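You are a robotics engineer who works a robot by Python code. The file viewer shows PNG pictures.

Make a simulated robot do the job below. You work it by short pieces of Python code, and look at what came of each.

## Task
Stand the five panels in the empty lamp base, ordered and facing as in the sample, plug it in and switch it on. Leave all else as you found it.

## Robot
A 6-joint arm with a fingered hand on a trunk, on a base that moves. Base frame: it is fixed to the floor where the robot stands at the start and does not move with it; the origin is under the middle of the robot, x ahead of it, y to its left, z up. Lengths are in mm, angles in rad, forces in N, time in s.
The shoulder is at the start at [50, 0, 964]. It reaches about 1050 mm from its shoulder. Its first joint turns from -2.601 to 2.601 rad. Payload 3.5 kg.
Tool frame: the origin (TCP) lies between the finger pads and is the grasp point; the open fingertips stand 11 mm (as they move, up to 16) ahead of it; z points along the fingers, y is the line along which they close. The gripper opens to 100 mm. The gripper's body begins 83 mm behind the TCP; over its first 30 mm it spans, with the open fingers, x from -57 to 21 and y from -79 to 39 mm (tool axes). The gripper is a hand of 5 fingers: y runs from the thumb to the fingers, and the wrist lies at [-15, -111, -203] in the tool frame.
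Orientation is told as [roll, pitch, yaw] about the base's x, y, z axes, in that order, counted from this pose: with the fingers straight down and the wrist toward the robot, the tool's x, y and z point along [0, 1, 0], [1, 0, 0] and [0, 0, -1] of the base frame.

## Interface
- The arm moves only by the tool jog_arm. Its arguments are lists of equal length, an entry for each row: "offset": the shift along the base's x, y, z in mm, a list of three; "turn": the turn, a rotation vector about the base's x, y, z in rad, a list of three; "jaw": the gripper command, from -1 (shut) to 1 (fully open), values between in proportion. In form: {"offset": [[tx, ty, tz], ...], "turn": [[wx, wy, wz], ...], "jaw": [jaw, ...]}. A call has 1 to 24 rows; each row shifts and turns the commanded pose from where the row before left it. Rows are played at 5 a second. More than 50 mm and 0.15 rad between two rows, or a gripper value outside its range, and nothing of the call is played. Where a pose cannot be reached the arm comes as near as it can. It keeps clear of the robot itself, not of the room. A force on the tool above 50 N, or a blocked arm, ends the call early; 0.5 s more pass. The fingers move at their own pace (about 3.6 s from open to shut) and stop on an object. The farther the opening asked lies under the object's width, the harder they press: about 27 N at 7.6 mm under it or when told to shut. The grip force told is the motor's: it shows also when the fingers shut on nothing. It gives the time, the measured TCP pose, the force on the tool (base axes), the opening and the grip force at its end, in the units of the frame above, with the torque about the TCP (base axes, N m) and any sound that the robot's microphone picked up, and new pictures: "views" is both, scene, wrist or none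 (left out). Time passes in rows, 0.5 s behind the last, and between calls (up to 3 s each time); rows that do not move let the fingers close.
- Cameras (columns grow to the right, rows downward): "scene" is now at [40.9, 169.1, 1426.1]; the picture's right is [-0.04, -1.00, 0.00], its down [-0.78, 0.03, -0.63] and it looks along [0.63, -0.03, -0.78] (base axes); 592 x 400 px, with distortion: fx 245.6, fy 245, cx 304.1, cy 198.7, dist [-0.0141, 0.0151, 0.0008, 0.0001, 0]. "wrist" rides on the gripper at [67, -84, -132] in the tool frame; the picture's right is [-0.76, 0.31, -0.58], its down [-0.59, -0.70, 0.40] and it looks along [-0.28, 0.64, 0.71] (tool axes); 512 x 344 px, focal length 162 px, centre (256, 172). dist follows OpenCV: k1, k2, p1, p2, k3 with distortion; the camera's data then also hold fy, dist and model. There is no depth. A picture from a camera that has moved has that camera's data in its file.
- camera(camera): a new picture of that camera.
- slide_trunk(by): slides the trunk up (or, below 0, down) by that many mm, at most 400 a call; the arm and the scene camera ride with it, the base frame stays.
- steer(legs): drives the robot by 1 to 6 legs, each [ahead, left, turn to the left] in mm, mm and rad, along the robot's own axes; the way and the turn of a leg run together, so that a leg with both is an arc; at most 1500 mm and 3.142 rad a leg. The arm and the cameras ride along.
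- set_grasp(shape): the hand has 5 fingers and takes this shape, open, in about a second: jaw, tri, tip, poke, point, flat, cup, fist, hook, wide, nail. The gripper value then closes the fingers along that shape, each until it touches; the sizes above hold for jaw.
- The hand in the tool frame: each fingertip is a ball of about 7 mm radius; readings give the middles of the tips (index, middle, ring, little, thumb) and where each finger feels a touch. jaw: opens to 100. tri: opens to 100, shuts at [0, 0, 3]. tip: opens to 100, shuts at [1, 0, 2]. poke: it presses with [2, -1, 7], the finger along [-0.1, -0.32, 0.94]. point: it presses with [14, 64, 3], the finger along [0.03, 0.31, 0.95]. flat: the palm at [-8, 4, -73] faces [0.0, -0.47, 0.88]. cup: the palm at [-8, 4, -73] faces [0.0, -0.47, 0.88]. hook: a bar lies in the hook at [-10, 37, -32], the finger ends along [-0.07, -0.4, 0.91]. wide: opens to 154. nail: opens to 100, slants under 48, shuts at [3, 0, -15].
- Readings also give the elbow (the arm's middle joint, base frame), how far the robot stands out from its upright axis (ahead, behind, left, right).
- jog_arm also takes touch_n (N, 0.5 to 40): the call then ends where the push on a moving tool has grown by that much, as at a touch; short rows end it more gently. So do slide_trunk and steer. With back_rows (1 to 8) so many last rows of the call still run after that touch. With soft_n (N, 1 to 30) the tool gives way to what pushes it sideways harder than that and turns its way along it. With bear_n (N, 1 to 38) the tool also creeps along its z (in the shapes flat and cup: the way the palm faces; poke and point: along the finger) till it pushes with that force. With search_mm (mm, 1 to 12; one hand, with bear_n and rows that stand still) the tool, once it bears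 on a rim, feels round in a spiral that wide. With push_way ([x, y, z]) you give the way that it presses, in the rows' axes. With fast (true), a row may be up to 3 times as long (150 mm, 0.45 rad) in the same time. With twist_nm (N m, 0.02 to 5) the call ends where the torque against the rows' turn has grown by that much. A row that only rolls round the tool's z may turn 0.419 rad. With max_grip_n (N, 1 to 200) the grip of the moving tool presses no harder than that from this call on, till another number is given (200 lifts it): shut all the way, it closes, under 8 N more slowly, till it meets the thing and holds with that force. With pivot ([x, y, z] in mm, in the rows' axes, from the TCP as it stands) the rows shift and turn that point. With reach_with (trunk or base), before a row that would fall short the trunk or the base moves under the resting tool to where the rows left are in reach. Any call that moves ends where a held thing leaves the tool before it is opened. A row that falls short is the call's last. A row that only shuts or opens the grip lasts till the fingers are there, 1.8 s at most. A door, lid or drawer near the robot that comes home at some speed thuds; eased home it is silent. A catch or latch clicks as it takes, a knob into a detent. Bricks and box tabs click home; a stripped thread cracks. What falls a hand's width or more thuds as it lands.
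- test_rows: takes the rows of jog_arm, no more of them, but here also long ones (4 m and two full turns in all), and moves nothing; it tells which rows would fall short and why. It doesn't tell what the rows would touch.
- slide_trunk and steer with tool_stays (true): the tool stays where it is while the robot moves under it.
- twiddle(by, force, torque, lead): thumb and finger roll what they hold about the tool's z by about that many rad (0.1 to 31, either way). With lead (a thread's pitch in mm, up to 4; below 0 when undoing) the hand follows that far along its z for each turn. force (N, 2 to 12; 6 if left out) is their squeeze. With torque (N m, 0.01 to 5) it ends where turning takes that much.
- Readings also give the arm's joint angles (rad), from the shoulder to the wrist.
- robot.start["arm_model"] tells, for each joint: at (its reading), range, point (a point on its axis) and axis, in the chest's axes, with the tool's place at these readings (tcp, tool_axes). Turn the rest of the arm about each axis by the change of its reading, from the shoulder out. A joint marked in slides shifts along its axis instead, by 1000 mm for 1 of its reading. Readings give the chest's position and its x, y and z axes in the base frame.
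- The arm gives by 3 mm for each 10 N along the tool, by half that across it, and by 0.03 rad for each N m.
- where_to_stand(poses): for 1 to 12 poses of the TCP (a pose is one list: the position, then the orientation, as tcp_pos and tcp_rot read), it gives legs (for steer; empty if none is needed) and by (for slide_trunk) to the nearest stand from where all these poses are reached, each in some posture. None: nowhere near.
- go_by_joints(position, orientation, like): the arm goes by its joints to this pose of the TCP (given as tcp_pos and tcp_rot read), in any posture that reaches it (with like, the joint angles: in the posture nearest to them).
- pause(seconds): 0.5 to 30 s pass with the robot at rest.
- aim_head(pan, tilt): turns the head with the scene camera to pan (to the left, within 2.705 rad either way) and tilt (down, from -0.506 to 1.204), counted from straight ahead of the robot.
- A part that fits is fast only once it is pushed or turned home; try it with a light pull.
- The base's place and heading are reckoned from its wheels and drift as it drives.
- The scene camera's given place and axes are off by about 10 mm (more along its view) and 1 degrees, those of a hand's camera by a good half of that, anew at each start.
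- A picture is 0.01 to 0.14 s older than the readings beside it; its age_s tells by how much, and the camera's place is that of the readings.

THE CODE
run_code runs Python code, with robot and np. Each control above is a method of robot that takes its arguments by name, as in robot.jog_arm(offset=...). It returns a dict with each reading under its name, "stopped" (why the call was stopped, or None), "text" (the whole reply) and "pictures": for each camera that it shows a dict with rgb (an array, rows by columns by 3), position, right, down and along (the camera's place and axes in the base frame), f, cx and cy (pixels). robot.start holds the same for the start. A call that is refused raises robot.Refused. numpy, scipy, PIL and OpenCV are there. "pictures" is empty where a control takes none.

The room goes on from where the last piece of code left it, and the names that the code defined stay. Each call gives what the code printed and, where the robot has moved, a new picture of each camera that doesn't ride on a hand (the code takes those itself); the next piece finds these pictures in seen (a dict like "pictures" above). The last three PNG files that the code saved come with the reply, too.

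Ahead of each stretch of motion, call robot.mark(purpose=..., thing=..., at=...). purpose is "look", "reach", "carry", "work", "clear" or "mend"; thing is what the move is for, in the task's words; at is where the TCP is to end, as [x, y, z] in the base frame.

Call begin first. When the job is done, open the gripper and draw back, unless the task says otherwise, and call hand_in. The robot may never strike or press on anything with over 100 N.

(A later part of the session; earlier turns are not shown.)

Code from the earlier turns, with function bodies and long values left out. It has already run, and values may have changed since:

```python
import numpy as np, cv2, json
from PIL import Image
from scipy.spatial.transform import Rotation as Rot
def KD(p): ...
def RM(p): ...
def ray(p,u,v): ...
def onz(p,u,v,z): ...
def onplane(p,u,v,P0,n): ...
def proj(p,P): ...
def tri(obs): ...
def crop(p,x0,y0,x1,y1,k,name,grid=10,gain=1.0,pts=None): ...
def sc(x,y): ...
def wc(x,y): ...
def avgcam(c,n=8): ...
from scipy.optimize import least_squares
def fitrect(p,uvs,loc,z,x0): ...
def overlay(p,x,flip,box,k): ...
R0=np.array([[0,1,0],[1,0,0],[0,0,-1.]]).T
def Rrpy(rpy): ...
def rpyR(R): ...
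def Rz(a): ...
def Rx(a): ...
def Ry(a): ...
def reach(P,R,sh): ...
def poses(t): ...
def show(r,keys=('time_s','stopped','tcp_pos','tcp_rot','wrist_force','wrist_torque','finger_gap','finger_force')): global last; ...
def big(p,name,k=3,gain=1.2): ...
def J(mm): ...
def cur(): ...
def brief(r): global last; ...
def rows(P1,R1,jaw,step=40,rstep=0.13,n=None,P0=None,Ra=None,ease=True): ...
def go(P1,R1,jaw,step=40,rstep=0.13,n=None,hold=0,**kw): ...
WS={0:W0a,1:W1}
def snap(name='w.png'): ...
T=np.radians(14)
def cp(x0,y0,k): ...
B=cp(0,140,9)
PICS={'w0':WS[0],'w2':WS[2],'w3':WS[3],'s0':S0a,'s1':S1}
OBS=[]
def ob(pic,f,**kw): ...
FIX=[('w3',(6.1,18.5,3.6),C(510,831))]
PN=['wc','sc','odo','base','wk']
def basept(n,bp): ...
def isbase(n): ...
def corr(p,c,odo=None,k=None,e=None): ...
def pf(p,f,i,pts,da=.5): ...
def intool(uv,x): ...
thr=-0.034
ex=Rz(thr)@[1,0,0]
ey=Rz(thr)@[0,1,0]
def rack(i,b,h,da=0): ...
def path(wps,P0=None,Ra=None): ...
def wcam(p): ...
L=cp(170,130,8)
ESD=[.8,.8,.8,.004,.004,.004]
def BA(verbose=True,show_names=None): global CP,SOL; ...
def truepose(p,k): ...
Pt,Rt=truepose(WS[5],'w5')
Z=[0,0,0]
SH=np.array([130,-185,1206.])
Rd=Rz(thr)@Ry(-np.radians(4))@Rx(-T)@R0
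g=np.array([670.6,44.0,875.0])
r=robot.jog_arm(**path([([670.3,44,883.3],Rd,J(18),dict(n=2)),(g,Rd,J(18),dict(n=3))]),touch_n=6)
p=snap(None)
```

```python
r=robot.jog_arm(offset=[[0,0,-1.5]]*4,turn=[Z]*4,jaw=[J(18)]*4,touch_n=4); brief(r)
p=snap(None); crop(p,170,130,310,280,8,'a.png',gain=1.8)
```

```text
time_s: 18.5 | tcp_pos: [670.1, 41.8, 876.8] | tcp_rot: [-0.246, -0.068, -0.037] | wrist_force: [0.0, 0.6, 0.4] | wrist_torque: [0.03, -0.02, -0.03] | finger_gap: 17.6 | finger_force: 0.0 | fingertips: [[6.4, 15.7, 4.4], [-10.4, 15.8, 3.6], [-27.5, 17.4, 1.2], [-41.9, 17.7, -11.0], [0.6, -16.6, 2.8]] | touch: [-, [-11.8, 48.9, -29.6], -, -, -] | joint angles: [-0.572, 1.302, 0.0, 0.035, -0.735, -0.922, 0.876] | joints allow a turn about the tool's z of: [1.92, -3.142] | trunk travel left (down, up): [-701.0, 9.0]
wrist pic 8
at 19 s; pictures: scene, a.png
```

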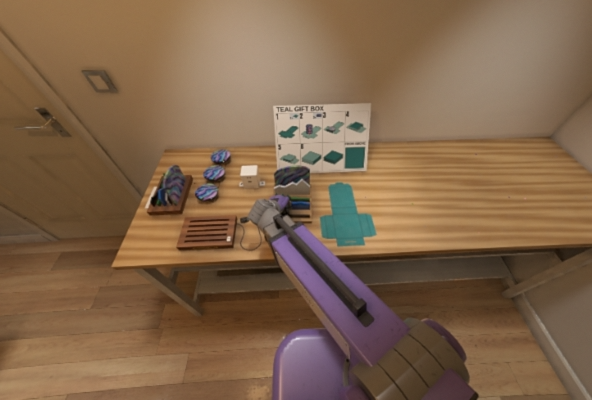

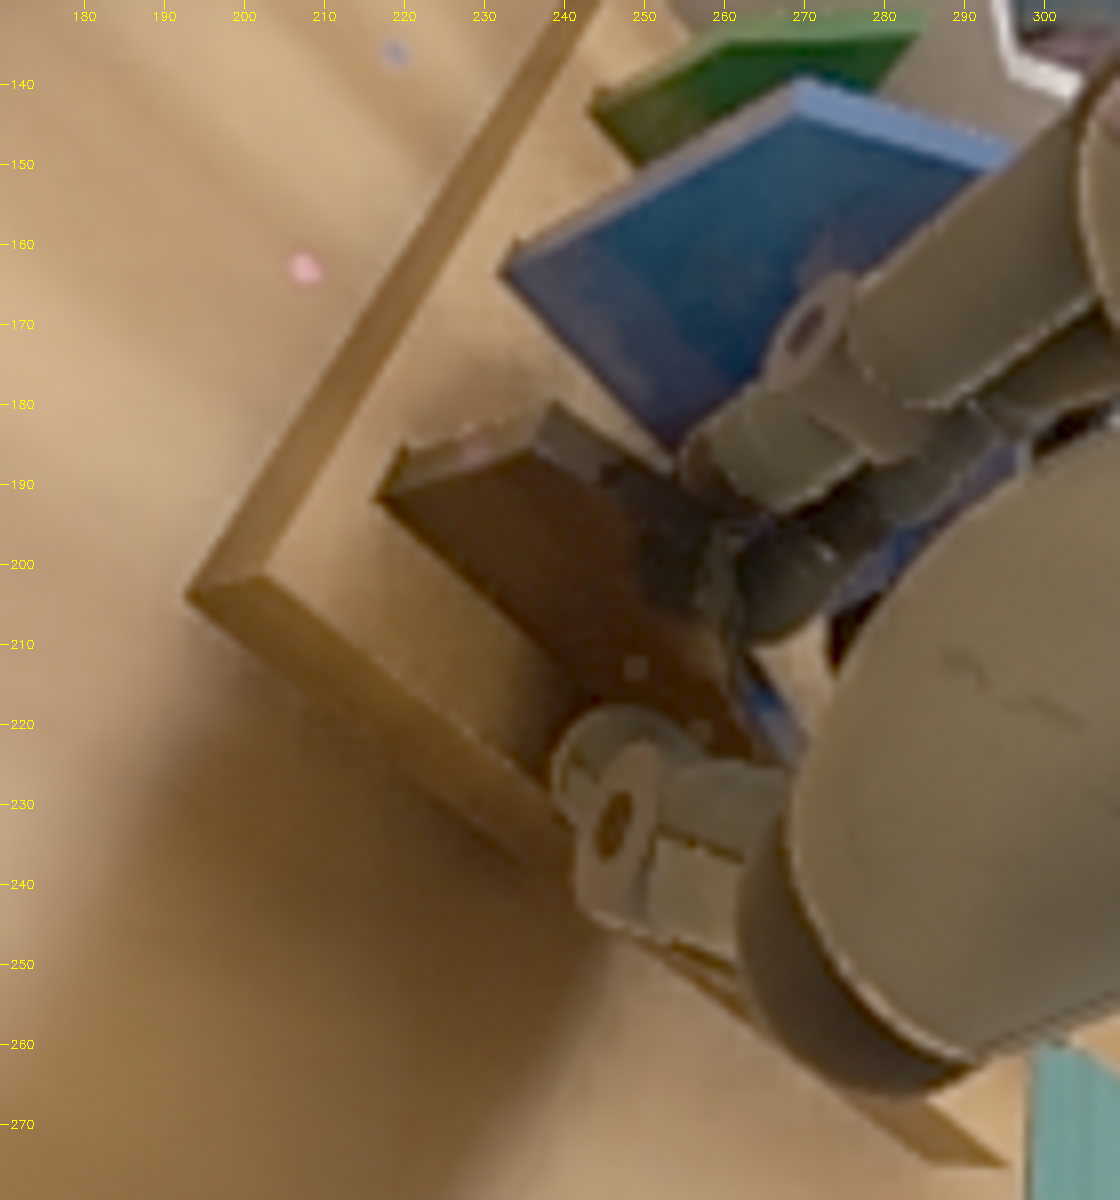

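```python
r=robot.jog_arm(offset=[[0,1,-1],Z,Z,Z],turn=[Z]*4,jaw=[-1,-1,-1,-1],max_grip_n=20); brief(r)
p=snap(None); crop(p,170,130,310,280,8,'a.png',gain=1.8)
```

```text
time_s: 19.8 | tcp_pos: [670.2, 44.1, 873.4] | tcp_rot: [-0.25, -0.067, -0.035] | wrist_force: [0.3, -0.1, 0.0] | mean force: [0.74, 0.05, 0.53] | wrist_torque: [-0.04, 0.0, 0.03] | finger_gap: 7.5 | finger_force: 20.2 | fingertips: [[4.7, 10.6, 3.3], [-10.6, 11.0, 4.4], [-26.6, 6.3, -0.1], [-43.2, 8.7, -12.6], [0.3, -6.9, 1.4]] | touch: [[5.9, 7.2, 2.7], [-11.6, 7.4, 3.7], -, -, [-0.5, -0.7, 1.6]] | joint angles: [-0.574, 1.299, 0.0, 0.035, -0.737, -0.922, 0.878] | joints allow a turn about the tool's z of: [1.92, -3.142] | trunk travel left (down, up): [-701.0, 9.0]
wrist pic 9
at 20 s; pictures: scene, a.png
```

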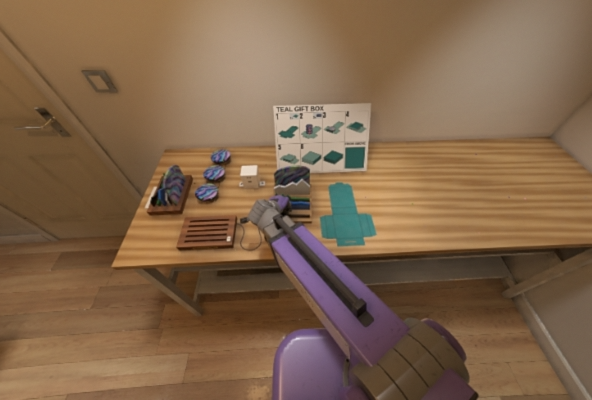

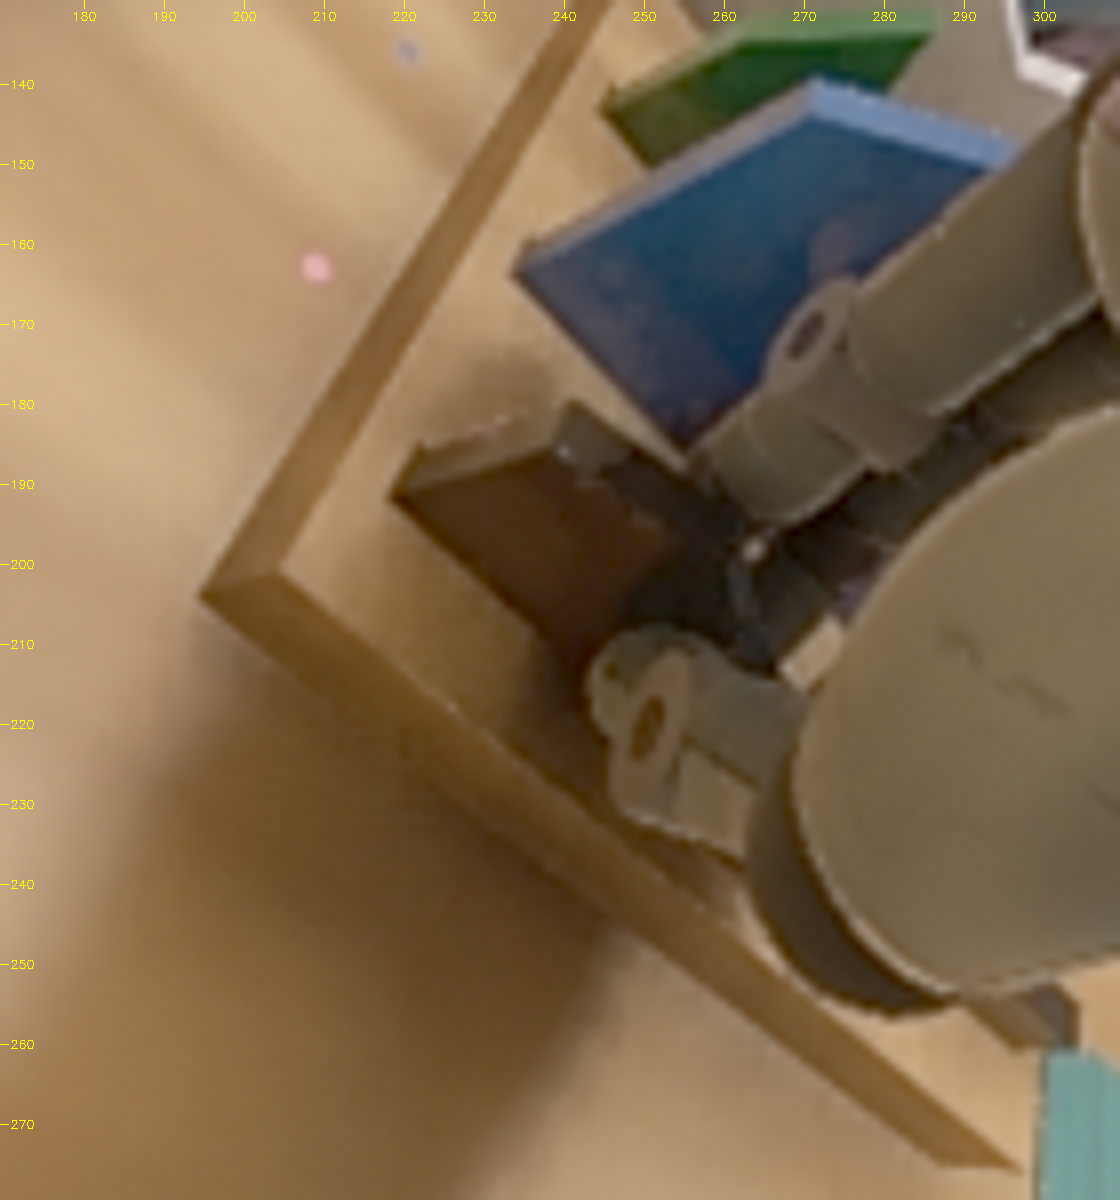

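```python
from scipy.interpolate import PchipInterpolator
def RH(yaw,tx=0,t=14): return Rz(yaw)@Ry(-np.radians(tx))@Rx(-np.radians(t))@R0
def spline(wps,jaw,step=40,rstep=0.14):
    # wps: [x,y,z,roll,pitch,yaw] with unwrapped yaw; starts at the present pose
    W=np.array([list(last['tcp_pos'])+list(last['tcp_rot'])]+[list(w) for w in wps],float)
    W[0,5]+=2*np.pi*np.round((W[1,5]-W[0,5])/2/np.pi)
    d=np.diff(W,axis=0); u=np.r_[0,np.cumsum(np.maximum(np.linalg.norm(d[:,:3],axis=1)/step,np.linalg.norm(d[:,3:],axis=1)/rstep))]
    f=PchipInterpolator(u,W); uu=np.linspace(0,u[-1],400); d=np.diff(f(uu),axis=0)
    c=np.r_[0,np.cumsum(np.maximum(np.linalg.norm(d[:,:3],axis=1)/step,np.linalg.norm(d[:,3:],axis=1)/rstep))]
    n=int(np.ceil(c[-1]))+1; wt=np.ones(n); wt[0]=wt[-1]=.5
    us=np.interp(np.r_[0,np.cumsum(wt)]/wt.sum()*c[-1],c,uu); Q=f(us)
    jw=[jaw]*n if np.isscalar(jaw) else [float(jaw[min(np.searchsorted(u,x-1e-9)-1,len(jaw)-1)]) for x in us[1:]]
    a=dict(offset=np.diff(Q[:,:3],axis=0).tolist(),turn=[Rot.from_matrix(Rrpy(Q[i+1,3:])@Rrpy(Q[i,3:]).T).as_rotvec().tolist() for i in range(n)],jaw=jw)
    rr=np.array([reach(q[:3],Rrpy(q[3:]),SH) for q in Q]); print('rows',n,'L',rr[:,0].min().round(),rr[:,0].max().round(),'bend',np.degrees(rr[:,1].max()).round(1))
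    return a,Q
def play(a,**kw):
    n=len(a['jaw']); k=int(np.ceil(n/24)); m=int(np.ceil(n/k))
    for i in range(0,n,m):
        r=robot.jog_arm(**{x:a[x][i:i+m] for x in a},**kw); brief(r)
        if r['stopped']: break
    return r
robot.mark(purpose='carry',thing='dark panel',at=[568,283,890])
r=robot.jog_arm(offset=[[0,0,4],[0,0,6],[0,0,8],[-3,0,12],[-4,3,10]],turn=[Z]*5,jaw=[-1]*5); brief(r)
p=snap(None); crop(p,190,150,330,290,9,'a.png',gain=1.8)
```

```text
time_s: 21.3 | tcp_pos: [662.3, 47.2, 915.1] | tcp_rot: [-0.247, -0.067, -0.036] | wrist_force: [0.0, 0.0, -0.3] | wrist_torque: [-0.01, -0.02, 0.01] | finger_gap: 6.9 | finger_force: 20.7 | fingertips: [[6.7, 10.7, 2.9], [-10.1, 9.8, 4.3], [-26.8, 5.6, 0.1], [-43.2, 8.5, -11.3], [1.4, -6.0, 2.2]] | touch: [[7.8, 7.2, 3.7], [-10.4, 5.8, 4.1], -, -, [1.0, -0.8, 1.9]] | joint angles: [-0.586, 1.375, 0.0, 0.021, -0.703, -0.986, 0.831] | joints allow a turn about the tool's z of: [1.745, -2.967] | trunk travel left (down, up): [-701.0, 9.0]
wrist pic 10
at 21 s; pictures: scene, a.png
```

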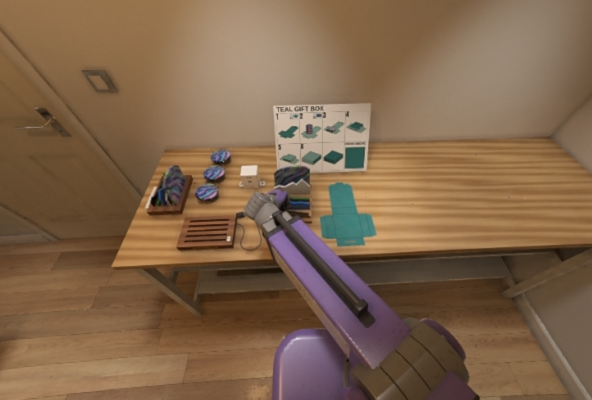

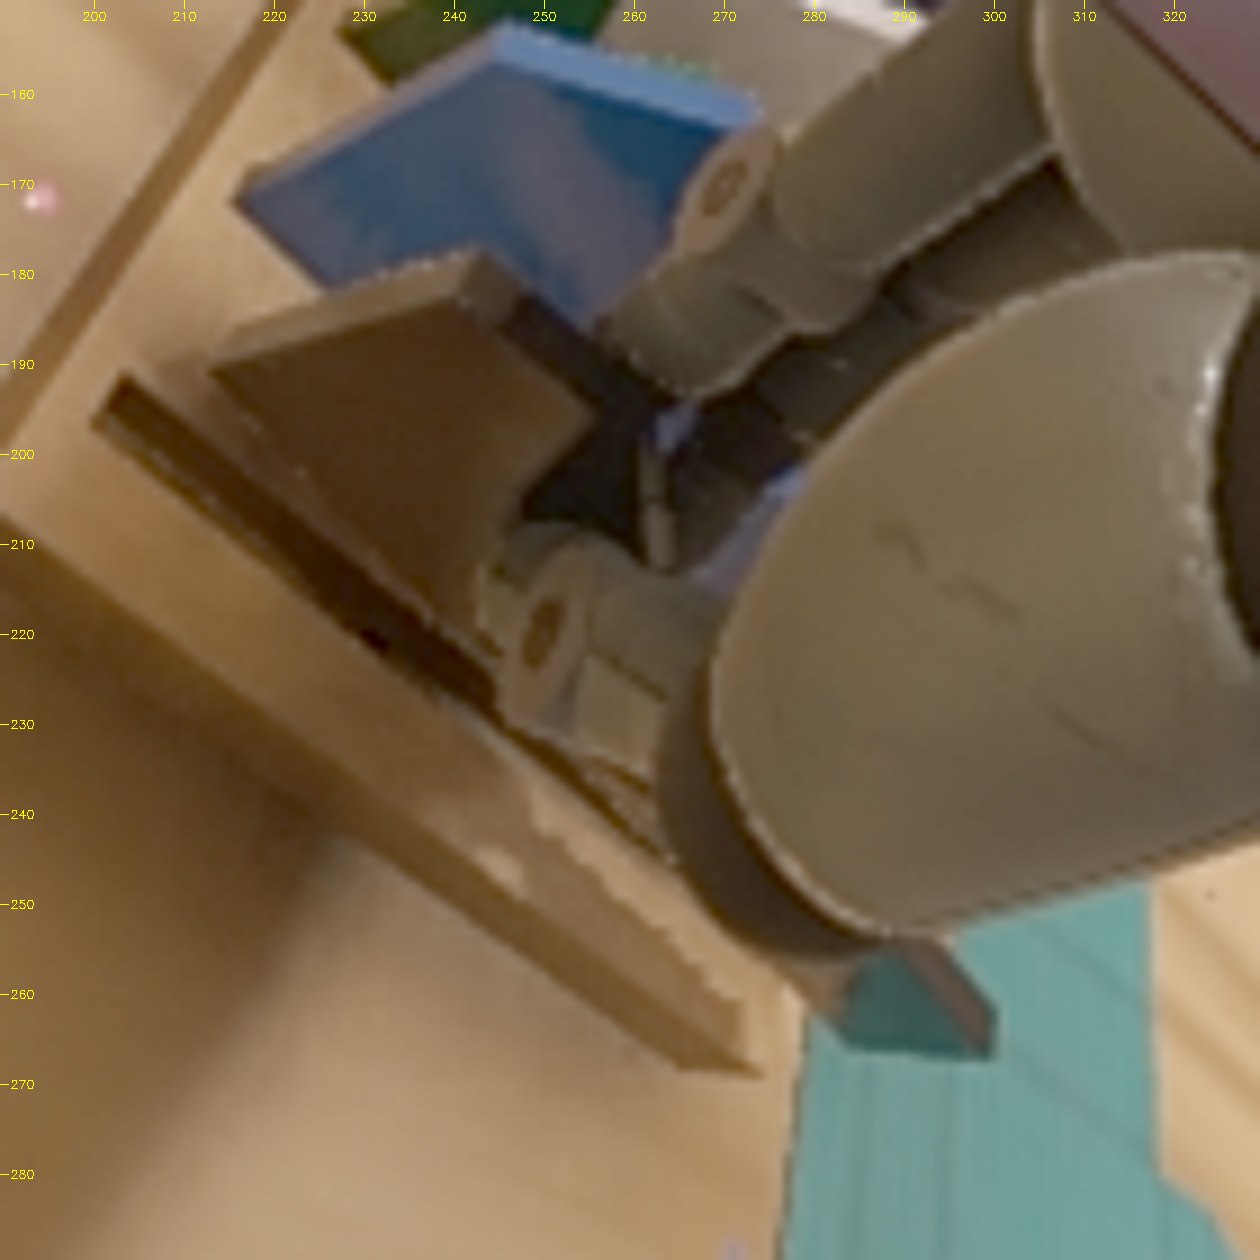

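```python
d=np.radians
a,Q=spline([[648,130,955,-T,-.07,d(12)],[630,225,955,-T,-.07,d(60)],[598,272,940,-T,-.07,d(122)],[570,282,912,-T,-.07,d(183)]],-1)
print(robot.test_rows(offset=np.diff(Q[::2,:3],axis=0).tolist(),turn=[Rot.from_matrix(Rrpy(b[3:])@Rrpy(c[3:]).T).as_rotvec().tolist() for c,b in zip(Q[::2][:-1],Q[::2][1:])],jaw=[-1]*(len(Q[::2])-1))['text'])
```

```text
rows 25 L 501.0 724.0 bend 108.7
every row is in reach
fingertips at the last pose, as now bent (base frame): [[561.0, 277.0, 909.0], [563.0, 294.0, 912.0], [568.0, 309.0, 920.0], [567.0, 322.0, 936.0], [578.0, 282.0, 910.0]]
at 21 s; pictures: scene
```

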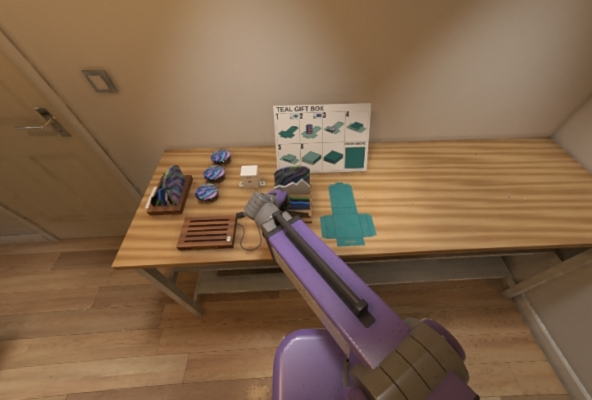

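```python
a,Q=spline([[648,130,955,-T,-.07,d(14)],[630,225,955,-T,-.07,d(60)],[598,272,940,-T,-.07,d(122)],[570,282,912,-T,-.07,d(184)]],-1,step=45,rstep=.147)
play(a)
p=snap(); crop(p,170,140,330,300,8,'a.png',gain=1.8)
```

```text
rows 24 L 501.0 726.0 bend 109.2
time_s: 26.5 | tcp_pos: [570.5, 283.0, 910.4] | tcp_rot: [-0.239, -0.071, -3.074] | wrist_force: [0.5, 0.5, 0.0] | wrist_torque: [-0.04, -0.03, 0.02] | finger_gap: 5.7 | finger_force: 19.7 | fingertips: [[5.3, 11.0, 3.2], [-10.6, 9.9, 4.0], [-26.8, 5.6, 0.1], [-43.2, 8.5, -11.3], [0.2, -6.9, 2.0]] | touch: [[5.3, 6.7, 2.8], [-10.0, 3.4, 3.8], -, -, [-1.0, -1.5, 1.6]] | joint angles: [-0.661, 1.429, 0.0, 0.246, 0.588, -1.908, -2.56] | joints allow a turn about the tool's z of: [5.411, -0.524] | trunk travel left (down, up): [-701.0, 9.0]
wrist pic 11
at 27 s; pictures: scene, w.png, a.png
```

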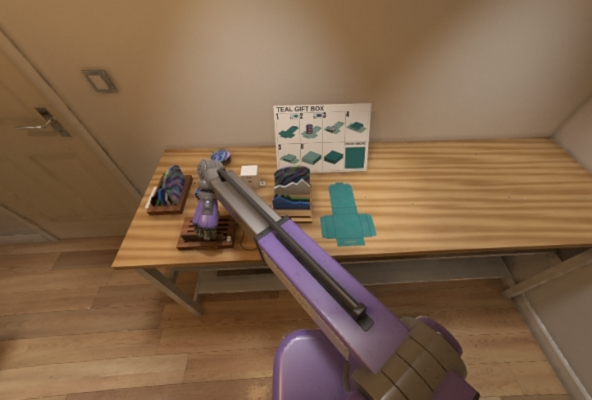

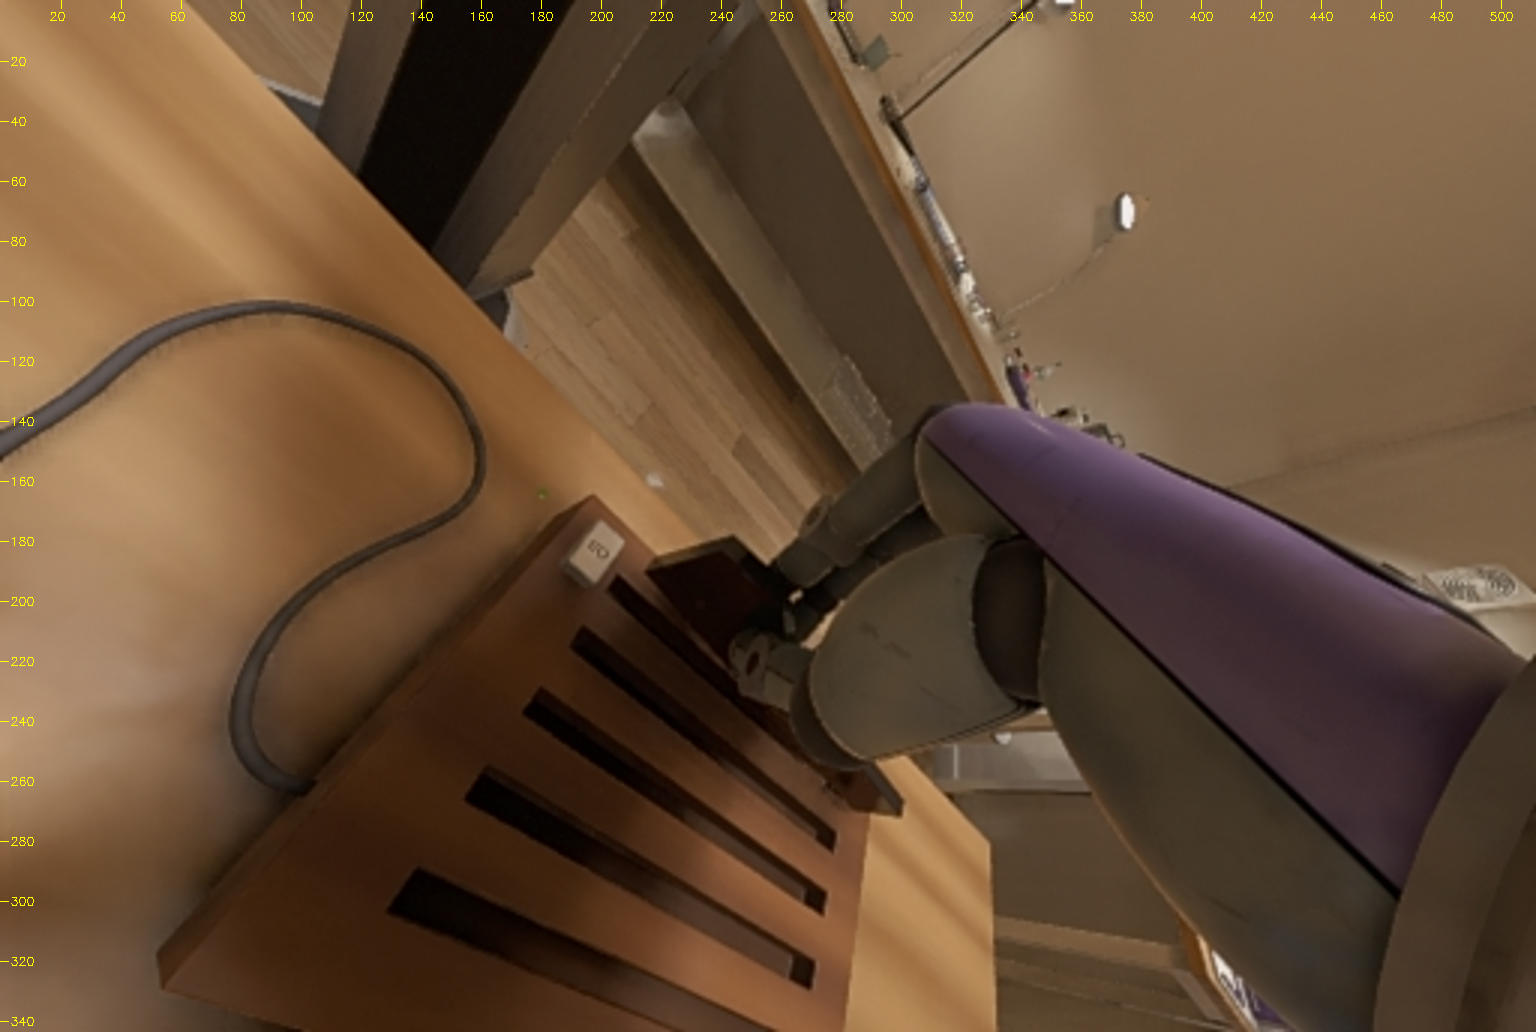

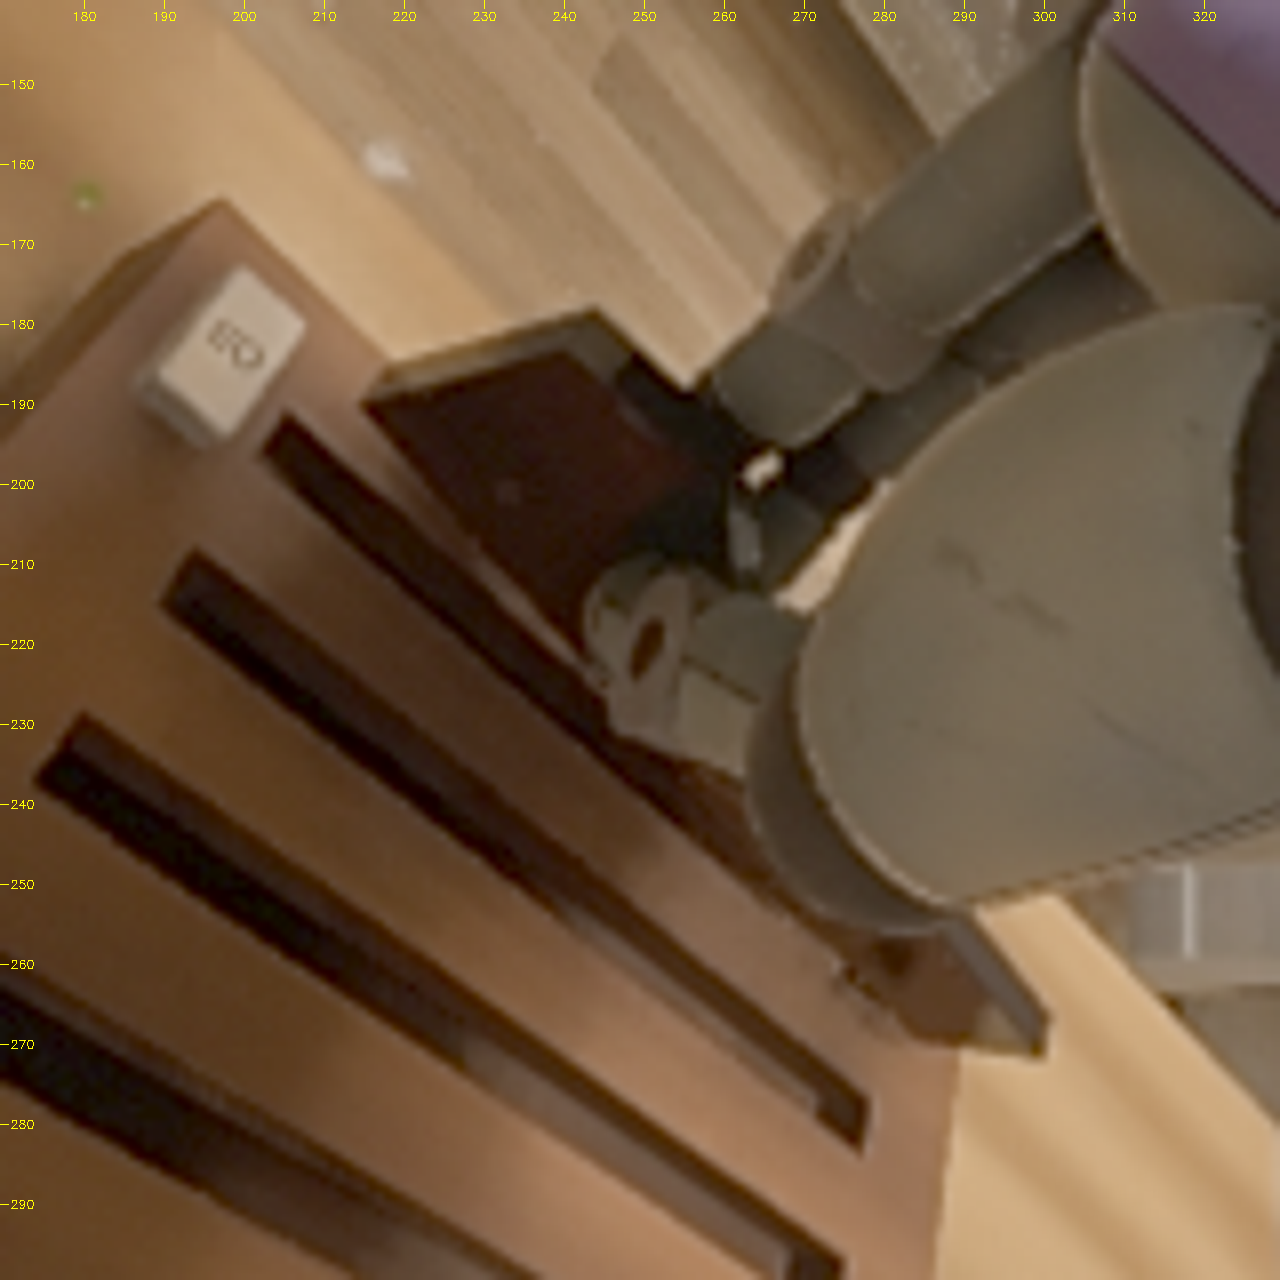

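```python
M=cp(170,140,8)
PICS['w11']=WS[11]
ob('w11',M,b_FR=(224,198),s0Rf=(288,411),s0Rb=(260,454),s1Rf=(196,547),s1Rb=(158,603),s2Rf=(84,710),s2Rb=(33,781),s1Lf=(871,1100),s1Lb=(863,1156),s2Lf=(846,1262),gbead=(86,195),btnFR=(245,265),btnFL=(308,325),btnBL=(226,441),btnBR=(156,377))
ob('w11',wc,s3Rf=(489,766),s3Rb=(464,799),s4Rf=(419,866),s4Rb=(386,912),b_BR=(163,989),s2Lb=(824,916),s3Lf=(816,960),s3Lb=(811,992))
ob('w3',B,gbead=(498,1155),btnFR=(483,966),btnFL=(343,911),btnBL=(549,727),btnBR=(673,776))
PICS['w9']=WS[9];PICS['w10']=WS[10]
N=cp(190,150,9)
ob('w9',L,rackFL=(277,570),rackFLb=(197,597),darkLb=(387,496),blueLb=(508,274),greenLb=(597,111),pink=(316,267),vio=(407,50),rackFR=(1026,1171),rackFRb=(942,1165))
ob('w10',N,darkLb=(88,423),blueLb=(229,201),greenLb=(333,34),pink=(42,199),rackFR=(768,1077),rackFRb=(682,1069))
BA(show_names=['darkLb','blueLb','blueRb','greenLb','skyLb','rackFL','rackFR','rackFLb','port','pink','gbead','btnFR','btnFL','btnBL','btnBR'])
crop(WS[11],195,170,265,235,16,'a.png',gain=2.4,grid=5)
crop(WS[11],255,235,310,290,16,'b.png',gain=2.0,grid=5)
crop(WS[9],270,240,315,280,16,'c.png',gain=2.0,grid=5)
```

```text
wc [ 2.489 -3.94   6.927  0.008  0.003  0.007] +- [1.002 0.74  0.99  0.004]
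sc [ 3.298  3.691 -4.45  -0.006  0.003 -0.004] +- [3.545 3.454 3.007 0.004]
odo [ 0.277  1.401 -0.002] +- [1.715 2.005 0.003]
wk [-0.015 -0.519 -0.466] +- [0.271 0.27  0.288]
base [614.779 320.451   0.016 871.059 131.53  199.236  22.066 150.987   8.459   0.085] +- [0.781 0.664 0.004 1.491]
ew0 [-0.  0. -0.  0. -0.  0.] +- [0.8   0.8   0.8   0.004]
ew2 [ 0.439  0.115 -0.095  0.003 -0.003  0.003] +- [0.792 0.755 0.73  0.003]
ew3 [-0.306 -0.041  0.126 -0.     0.002 -0.   ] +- [0.575 0.611 0.577 0.002]
es0 [ 0.011  0.055  0.002  0.    -0.    -0.   ] +- [0.592 0.594 0.577 0.001]
es1 [-0.039 -0.077 -0.009 -0.     0.     0.   ] +- [0.592 0.594 0.577 0.001]
ew4 [-0.24  -0.744 -0.035 -0.002  0.001  0.001] +- [0.517 0.6   0.51  0.002]
ew5 [ 0.37   0.895  0.069 -0.001 -0.001  0.   ] +- [0.497 0.541 0.497 0.002]
ew11 [-0.38  -0.341 -0.329  0.     0.002 -0.001] +- [0.812 0.796 0.561 0.003]
ew9 [ 0.036 -0.267  0.166  0.001 -0.    -0.   ] +- [0.577 0.536 0.606 0.003]
ew10 [ 0.136  0.477  0.108  0.003 -0.001 -0.001] +- [0.644 0.605 0.647 0.003]
blueLb [712.591  77.473 858.555] +- [1.255 0.936 1.912]
blueRb [705.892 -72.355 860.433] +- [1.517 1.624 2.016]
btnBL [581.061 237.946 877.392] +- [0.641 0.619 1.623]
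btnBR [581.342 226.61  877.967] +- [0.63  0.608 1.622]
btnFL [561.497 237.614 878.025] +- [0.669 0.645 1.658]
btnFR [561.283 226.145 877.649] +- [0.655 0.632 1.646]
darkLb [671.863  79.459 859.042] +- [0.932 0.855 1.829]
gbead [544.939 210.907 840.456] +- [0.758 0.692 1.926]
greenLb [752.653  75.887 858.775] +- [1.741 1.08  2.105]
pink [704.181  95.324 842.211] +- [1.246 0.852 2.096]
port [841.43  179.657 892.484] +- [1.945 1.011 1.865]
rackFL [656.55   87.119 858.395] +- [0.84  0.805 1.833]
rackFLb [655.877  87.46  844.244] +- [0.844 0.815 1.92 ]
rackFR [649.685 -77.362 859.218] +- [1.136 1.505 1.69 ]
skyLb [832.905  71.917 859.699] +- [2.769 1.39  2.48 ]
rms 0.20114916951372583 fix [0.297 1.067]
at 27 s; pictures: a.png, b.png, c.png
```

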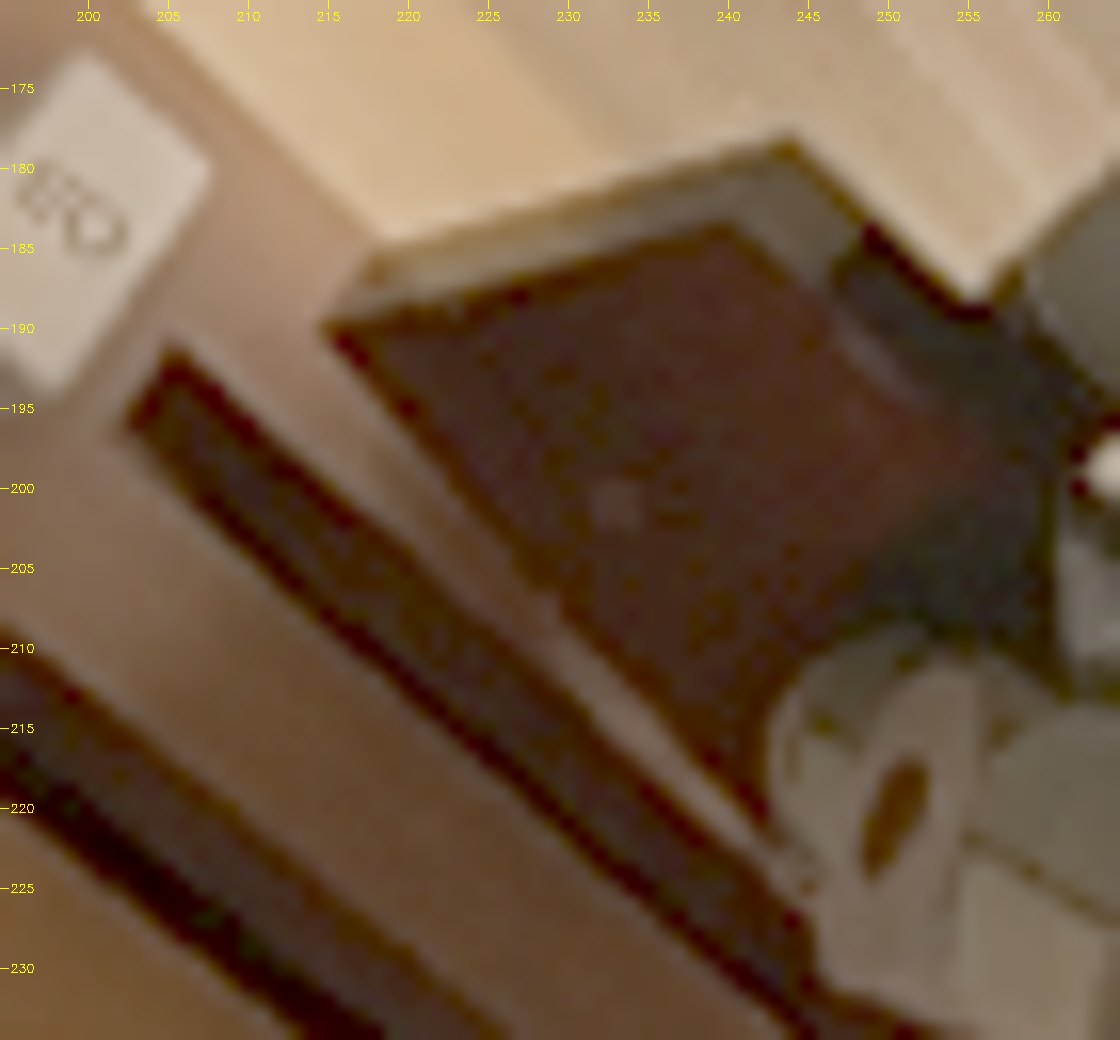

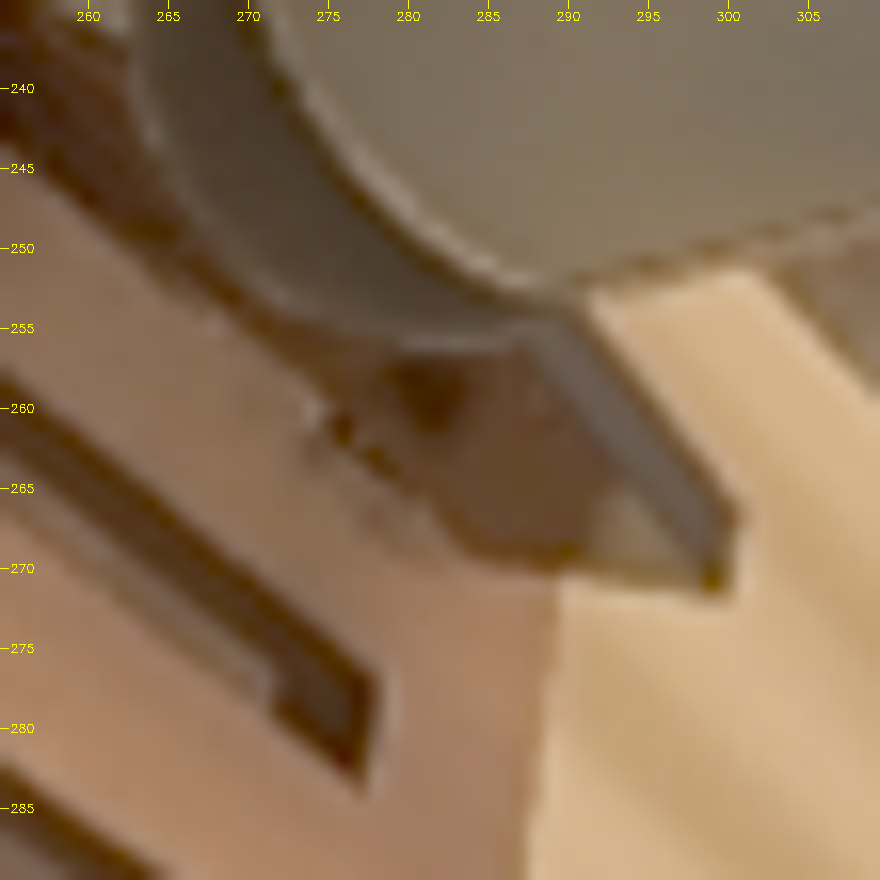

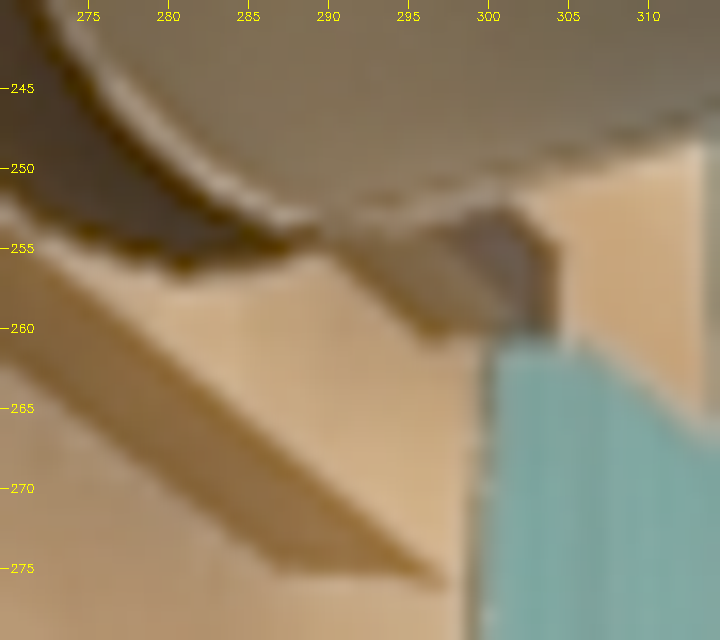

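```python
def toolcam():
    ps=[];Rs=[]
    for k,p in WS.items():
        Pt,Rt=np.array(p['r']['tcp_pos']),Rrpy(p['r']['tcp_rot']); q=wcam(p)
        ps.append(Rt.T@(q['position']-Pt)); Rs.append(Rt.T@RM(q).T)
    R=Rot.from_matrix(Rs).mean().as_matrix(); q=dict(q); q['position']=np.mean(ps,0); q['right'],q['down'],q['along']=R.T; q.pop('rgb'); return q
TC=toolcam(); print(TC['position'])
# panel frame: u along (towards tool +x), v through (towards fingers), w down from the foot (so the top is negative)
def ppt(n,dm):
    Lp,th,hN,hF=dm
    return np.array([(1 if n[0]=='N' else -1)*Lp/2,(-1 if n[2]=='t' else 1)*th/2,0 if n[1]=='b' else -(hN if n[0]=='N' else hF)])
def fitpanel(views,dm0,dsd,grip0,gsd=(3,3)):
    # views: list of (points, pinch middle y, extra residual function or None)
    n=len(views); Rp=Ry(-T)
    x0=np.r_[dm0,grip0,np.tile(np.r_[-Rp.T@[grip0[0],0,-grip0[1]]+[0,2,2.5],Rot.from_matrix(Rp.T).as_rotvec()],n)]
    def f(x):
        dm=x[:4];res=[(dm-dm0)/dsd,(x[4:6]-grip0)/gsd]
        for i,(pts,ym,exf) in enumerate(views):
            t=x[6+6*i:9+6*i];R=Rot.from_rotvec(x[9+6*i:12+6*i]).as_matrix()
            for k,uv in pts.items():
                if '-' in k:
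                    a,b=proj(TC,[t+R@ppt(q,dm) for q in k.split('-')[:2]]); e=(b-a)/np.linalg.norm(b-a); res.append([(e[0]*(uv[1]-a[1])-e[1]*(uv[0]-a[0]))/.4])
                else: res.append((proj(TC,t+R@ppt(k,dm))[0]-uv)/.4)
            g=R.T@(np.array([0.5,ym,2.5])-t); res.append([(g[0]-x[4])/.7,g[1]/.7,(-g[2]-x[5])/.7])
            if exf: res.append(exf(t,R))
        return np.concatenate(res)
    r=least_squares(f,x0,x_scale='jac'); x=r.x; sd=np.sqrt(np.diag(np.linalg.inv(r.jac.T@r.jac)))
    print('dims',x[:4],'grip',x[4:6],'maxres',np.abs(r.fun).max().round(2),'rms',r.fun.std().round(2))
    out=[]
    for i in range(n):
        t=x[6+6*i:9+6*i];R=Rot.from_rotvec(x[9+6*i:12+6*i]).as_matrix(); out.append((t,R))
        print(' t',t,'rot deg',np.degrees(Rot.from_matrix(Rp@R).as_rotvec()),'sd',sd[6+6*i:9+6*i],np.degrees(sd[9+6*i:12+6*i]))
    return out,x[:4],x[4:6]
a16=cp(195,170,16);b16=cp(255,235,16);c16=cp(270,240,16)
v11=dict(Nbt=a16(320,324),Nbf=a16(380,246),Ntt=a16(732,217),Ntf=a16(794,128),Fbt=b16(470,552),Ftt=b16(729,603),Ftf=b16(742,513)); v11['Nbt-Fbt']=a16(700,768)
v10=dict(Nbt=N(207,371),Nbf=N(235,328),Ntt=N(452,299),Ntf=N(485,247),Fbt=N(848,1047),Ftt=N(993,1060),Ftf=N(998,1012))
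v9=dict(Ntt=L(545,447),Ntf=L(575,397),Ftt=c16(558,350),Ftf=c16(562,245))
thr=-0.042; ex=Rz(thr)@[1,0,0]; ey=Rz(thr)@[0,1,0]
c0=SOL['darkLb']-75.5*ey; ZT=845.0; print(c0)
P9,R9=truepose(WS[9],'w9')
def inrack(Pt,Rt,i):
    def f(t,R):
        c=Pt+Rt@t-c0; u=Rt@R[:,0]
        return [(c@ex-4.3-40*i)/1.,(c@ey)/1.,(u@ex)/.008,u[2]/.005]
    return f
out,dmD,gD=fitpanel([(v9,2.8,inrack(P9,R9,0)),(v10,2.6,None),(v11,2.1,None)],np.array([150,7.2,38,24.]),np.array([.7,.5,5,5]),np.array([39,24.]))
print('foot in rack',P9+R9@out[0][0])
P11,R11=truepose(WS[11],'w11')
def inbase(P):
    b=SOL['base']; return Rz(-b[2])@(np.array(P)-[b[0],b[1],b[3]])
def slotc(j):
    b=SOL['base']; return np.array([b[0],b[1],b[3]])+Rz(b[2])@[b[9]+(j-2)*b[6],0,0]
def report(Pt,Rt,tp,Rp,j,dm):
    for e in (1,-1): print('  end',e,Rz(-SOL['base'][2])@(Pt+Rt@(tp+Rp@[e*dm[0]/2,0,0])-slotc(j)))
    print('  up',Rz(-SOL['base'][2])@Rt@Rp@[0,0,-1])
report(P11,R11,*out[2],0,dmD)
def target(tp,Rp,j,flip,dz,lean=0):
    Rw=Rz(SOL['base'][2])@Ry(lean)@Rz(np.pi*flip)@R0; Rt=Rw@Rp.T
    return slotc(j)+[0,0,dz]-Rt@tp,Rt
Pg,Rg=target(*out[2],0,1,4); print(Pg,rpyR(Rg),reach(Pg,Rg,SH)); print(P11,rpyR(R11))
```

```text
[  65.444  -75.31  -128.986]
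[668.693   4.026 859.042]
dims [149.694   7.226  37.26   23.181] grip [39.314 23.663] maxres 1.08 rms 0.47
 t [-31.847   2.414  34.992] rot deg [1.062 0.27  0.426] sd [0.429 0.81  0.747] [1.774 0.246 0.376]
 t [-29.875  -1.304  36.328] rot deg [2.487 2.547 4.619] sd [0.399 0.464 0.799] [0.82  0.349 0.279]
 t [-30.926  -1.961  36.103] rot deg [-1.196  1.987  7.151] sd [0.401 0.447 0.786] [0.772 0.357 0.271]
foot in rack [673.034   4.324 847.648]
  end 1 [ -8.642 -73.033  15.094]
  end -1 [ 1.88  76.103  7.615]
  up [0.093 0.043 0.995]
[573.761 280.128 901.251] [-0.278  0.023 -3.001] (np.float64(715.2962933276382), np.float64(1.8517478794874163))
[569.982 282.706 910.233] [-0.239 -0.073 -3.074]
at 27 s; pictures: none, as the robot has not moved
```

```python
tp,Rp=out[2]
Pg,Rg=target(tp,Rp,0,1,3.5,lean=.06)
go(Pg,Rg,-1,n=3)
p=snap(None)
def drawfit(p,name,box,k,tp=None,Rp=None,dm=None,cam=None,gain=2.2,js=range(5)):
    x0,y0,x1,y1=box; crop(p,x0,y0,x1,y1,k,name,gain=gain,grid=10); a=np.array(Image.open(name))
    cam=cam or wcam(p)
    def dot(uv,col):
        for u,v in uv: cv2.circle(a,(int((u-x0+.5)*k),int((v-y0+.5)*k)),2,col,-1)
    for j in js: dot(proj(cam,[basept(f's{j}{q}',SOL['base']) for q in ('Lf','Lb','Rb','Rf')]),(0,255,255))
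    if tp is not None: dot(proj(TC,[tp+Rp@ppt(q,dm) for q in ('Nbt','Nbf','Ntt','Ntf','Fbt','Ftt','Ftf')]),(0,255,0))
    Image.fromarray(a).save(name)
drawfit(p,'a.png',(165,160,315,310),10,tp,Rp,dmD)
```

```text
time_s: 27.6 | tcp_pos: [576.4, 280.5, 900.3] | tcp_rot: [-0.287, -0.037, -3.001] | wrist_force: [0.2, 0.8, -1.4] | wrist_torque: [-0.02, 0.02, 0.0] | finger_gap: 5.7 | finger_force: 20.0 | fingertips: [[5.3, 11.0, 3.2], [-10.6, 9.9, 4.0], [-26.8, 5.6, 0.1], [-43.2, 8.5, -11.3], [0.2, -6.9, 2.0]] | touch: [[4.8, 6.6, 2.9], [-10.5, 4.9, 3.9], -, -, [-0.7, -1.8, 2.1]] | joint angles: [-0.658, 1.419, 0.0, 0.246, 0.565, -1.894, -2.667] | joints allow a turn about the tool's z of: [5.585, -0.349] | trunk travel left (down, up): [-701.0, 9.0]
wrist pic 12
at 28 s; pictures: scene, a.png
```

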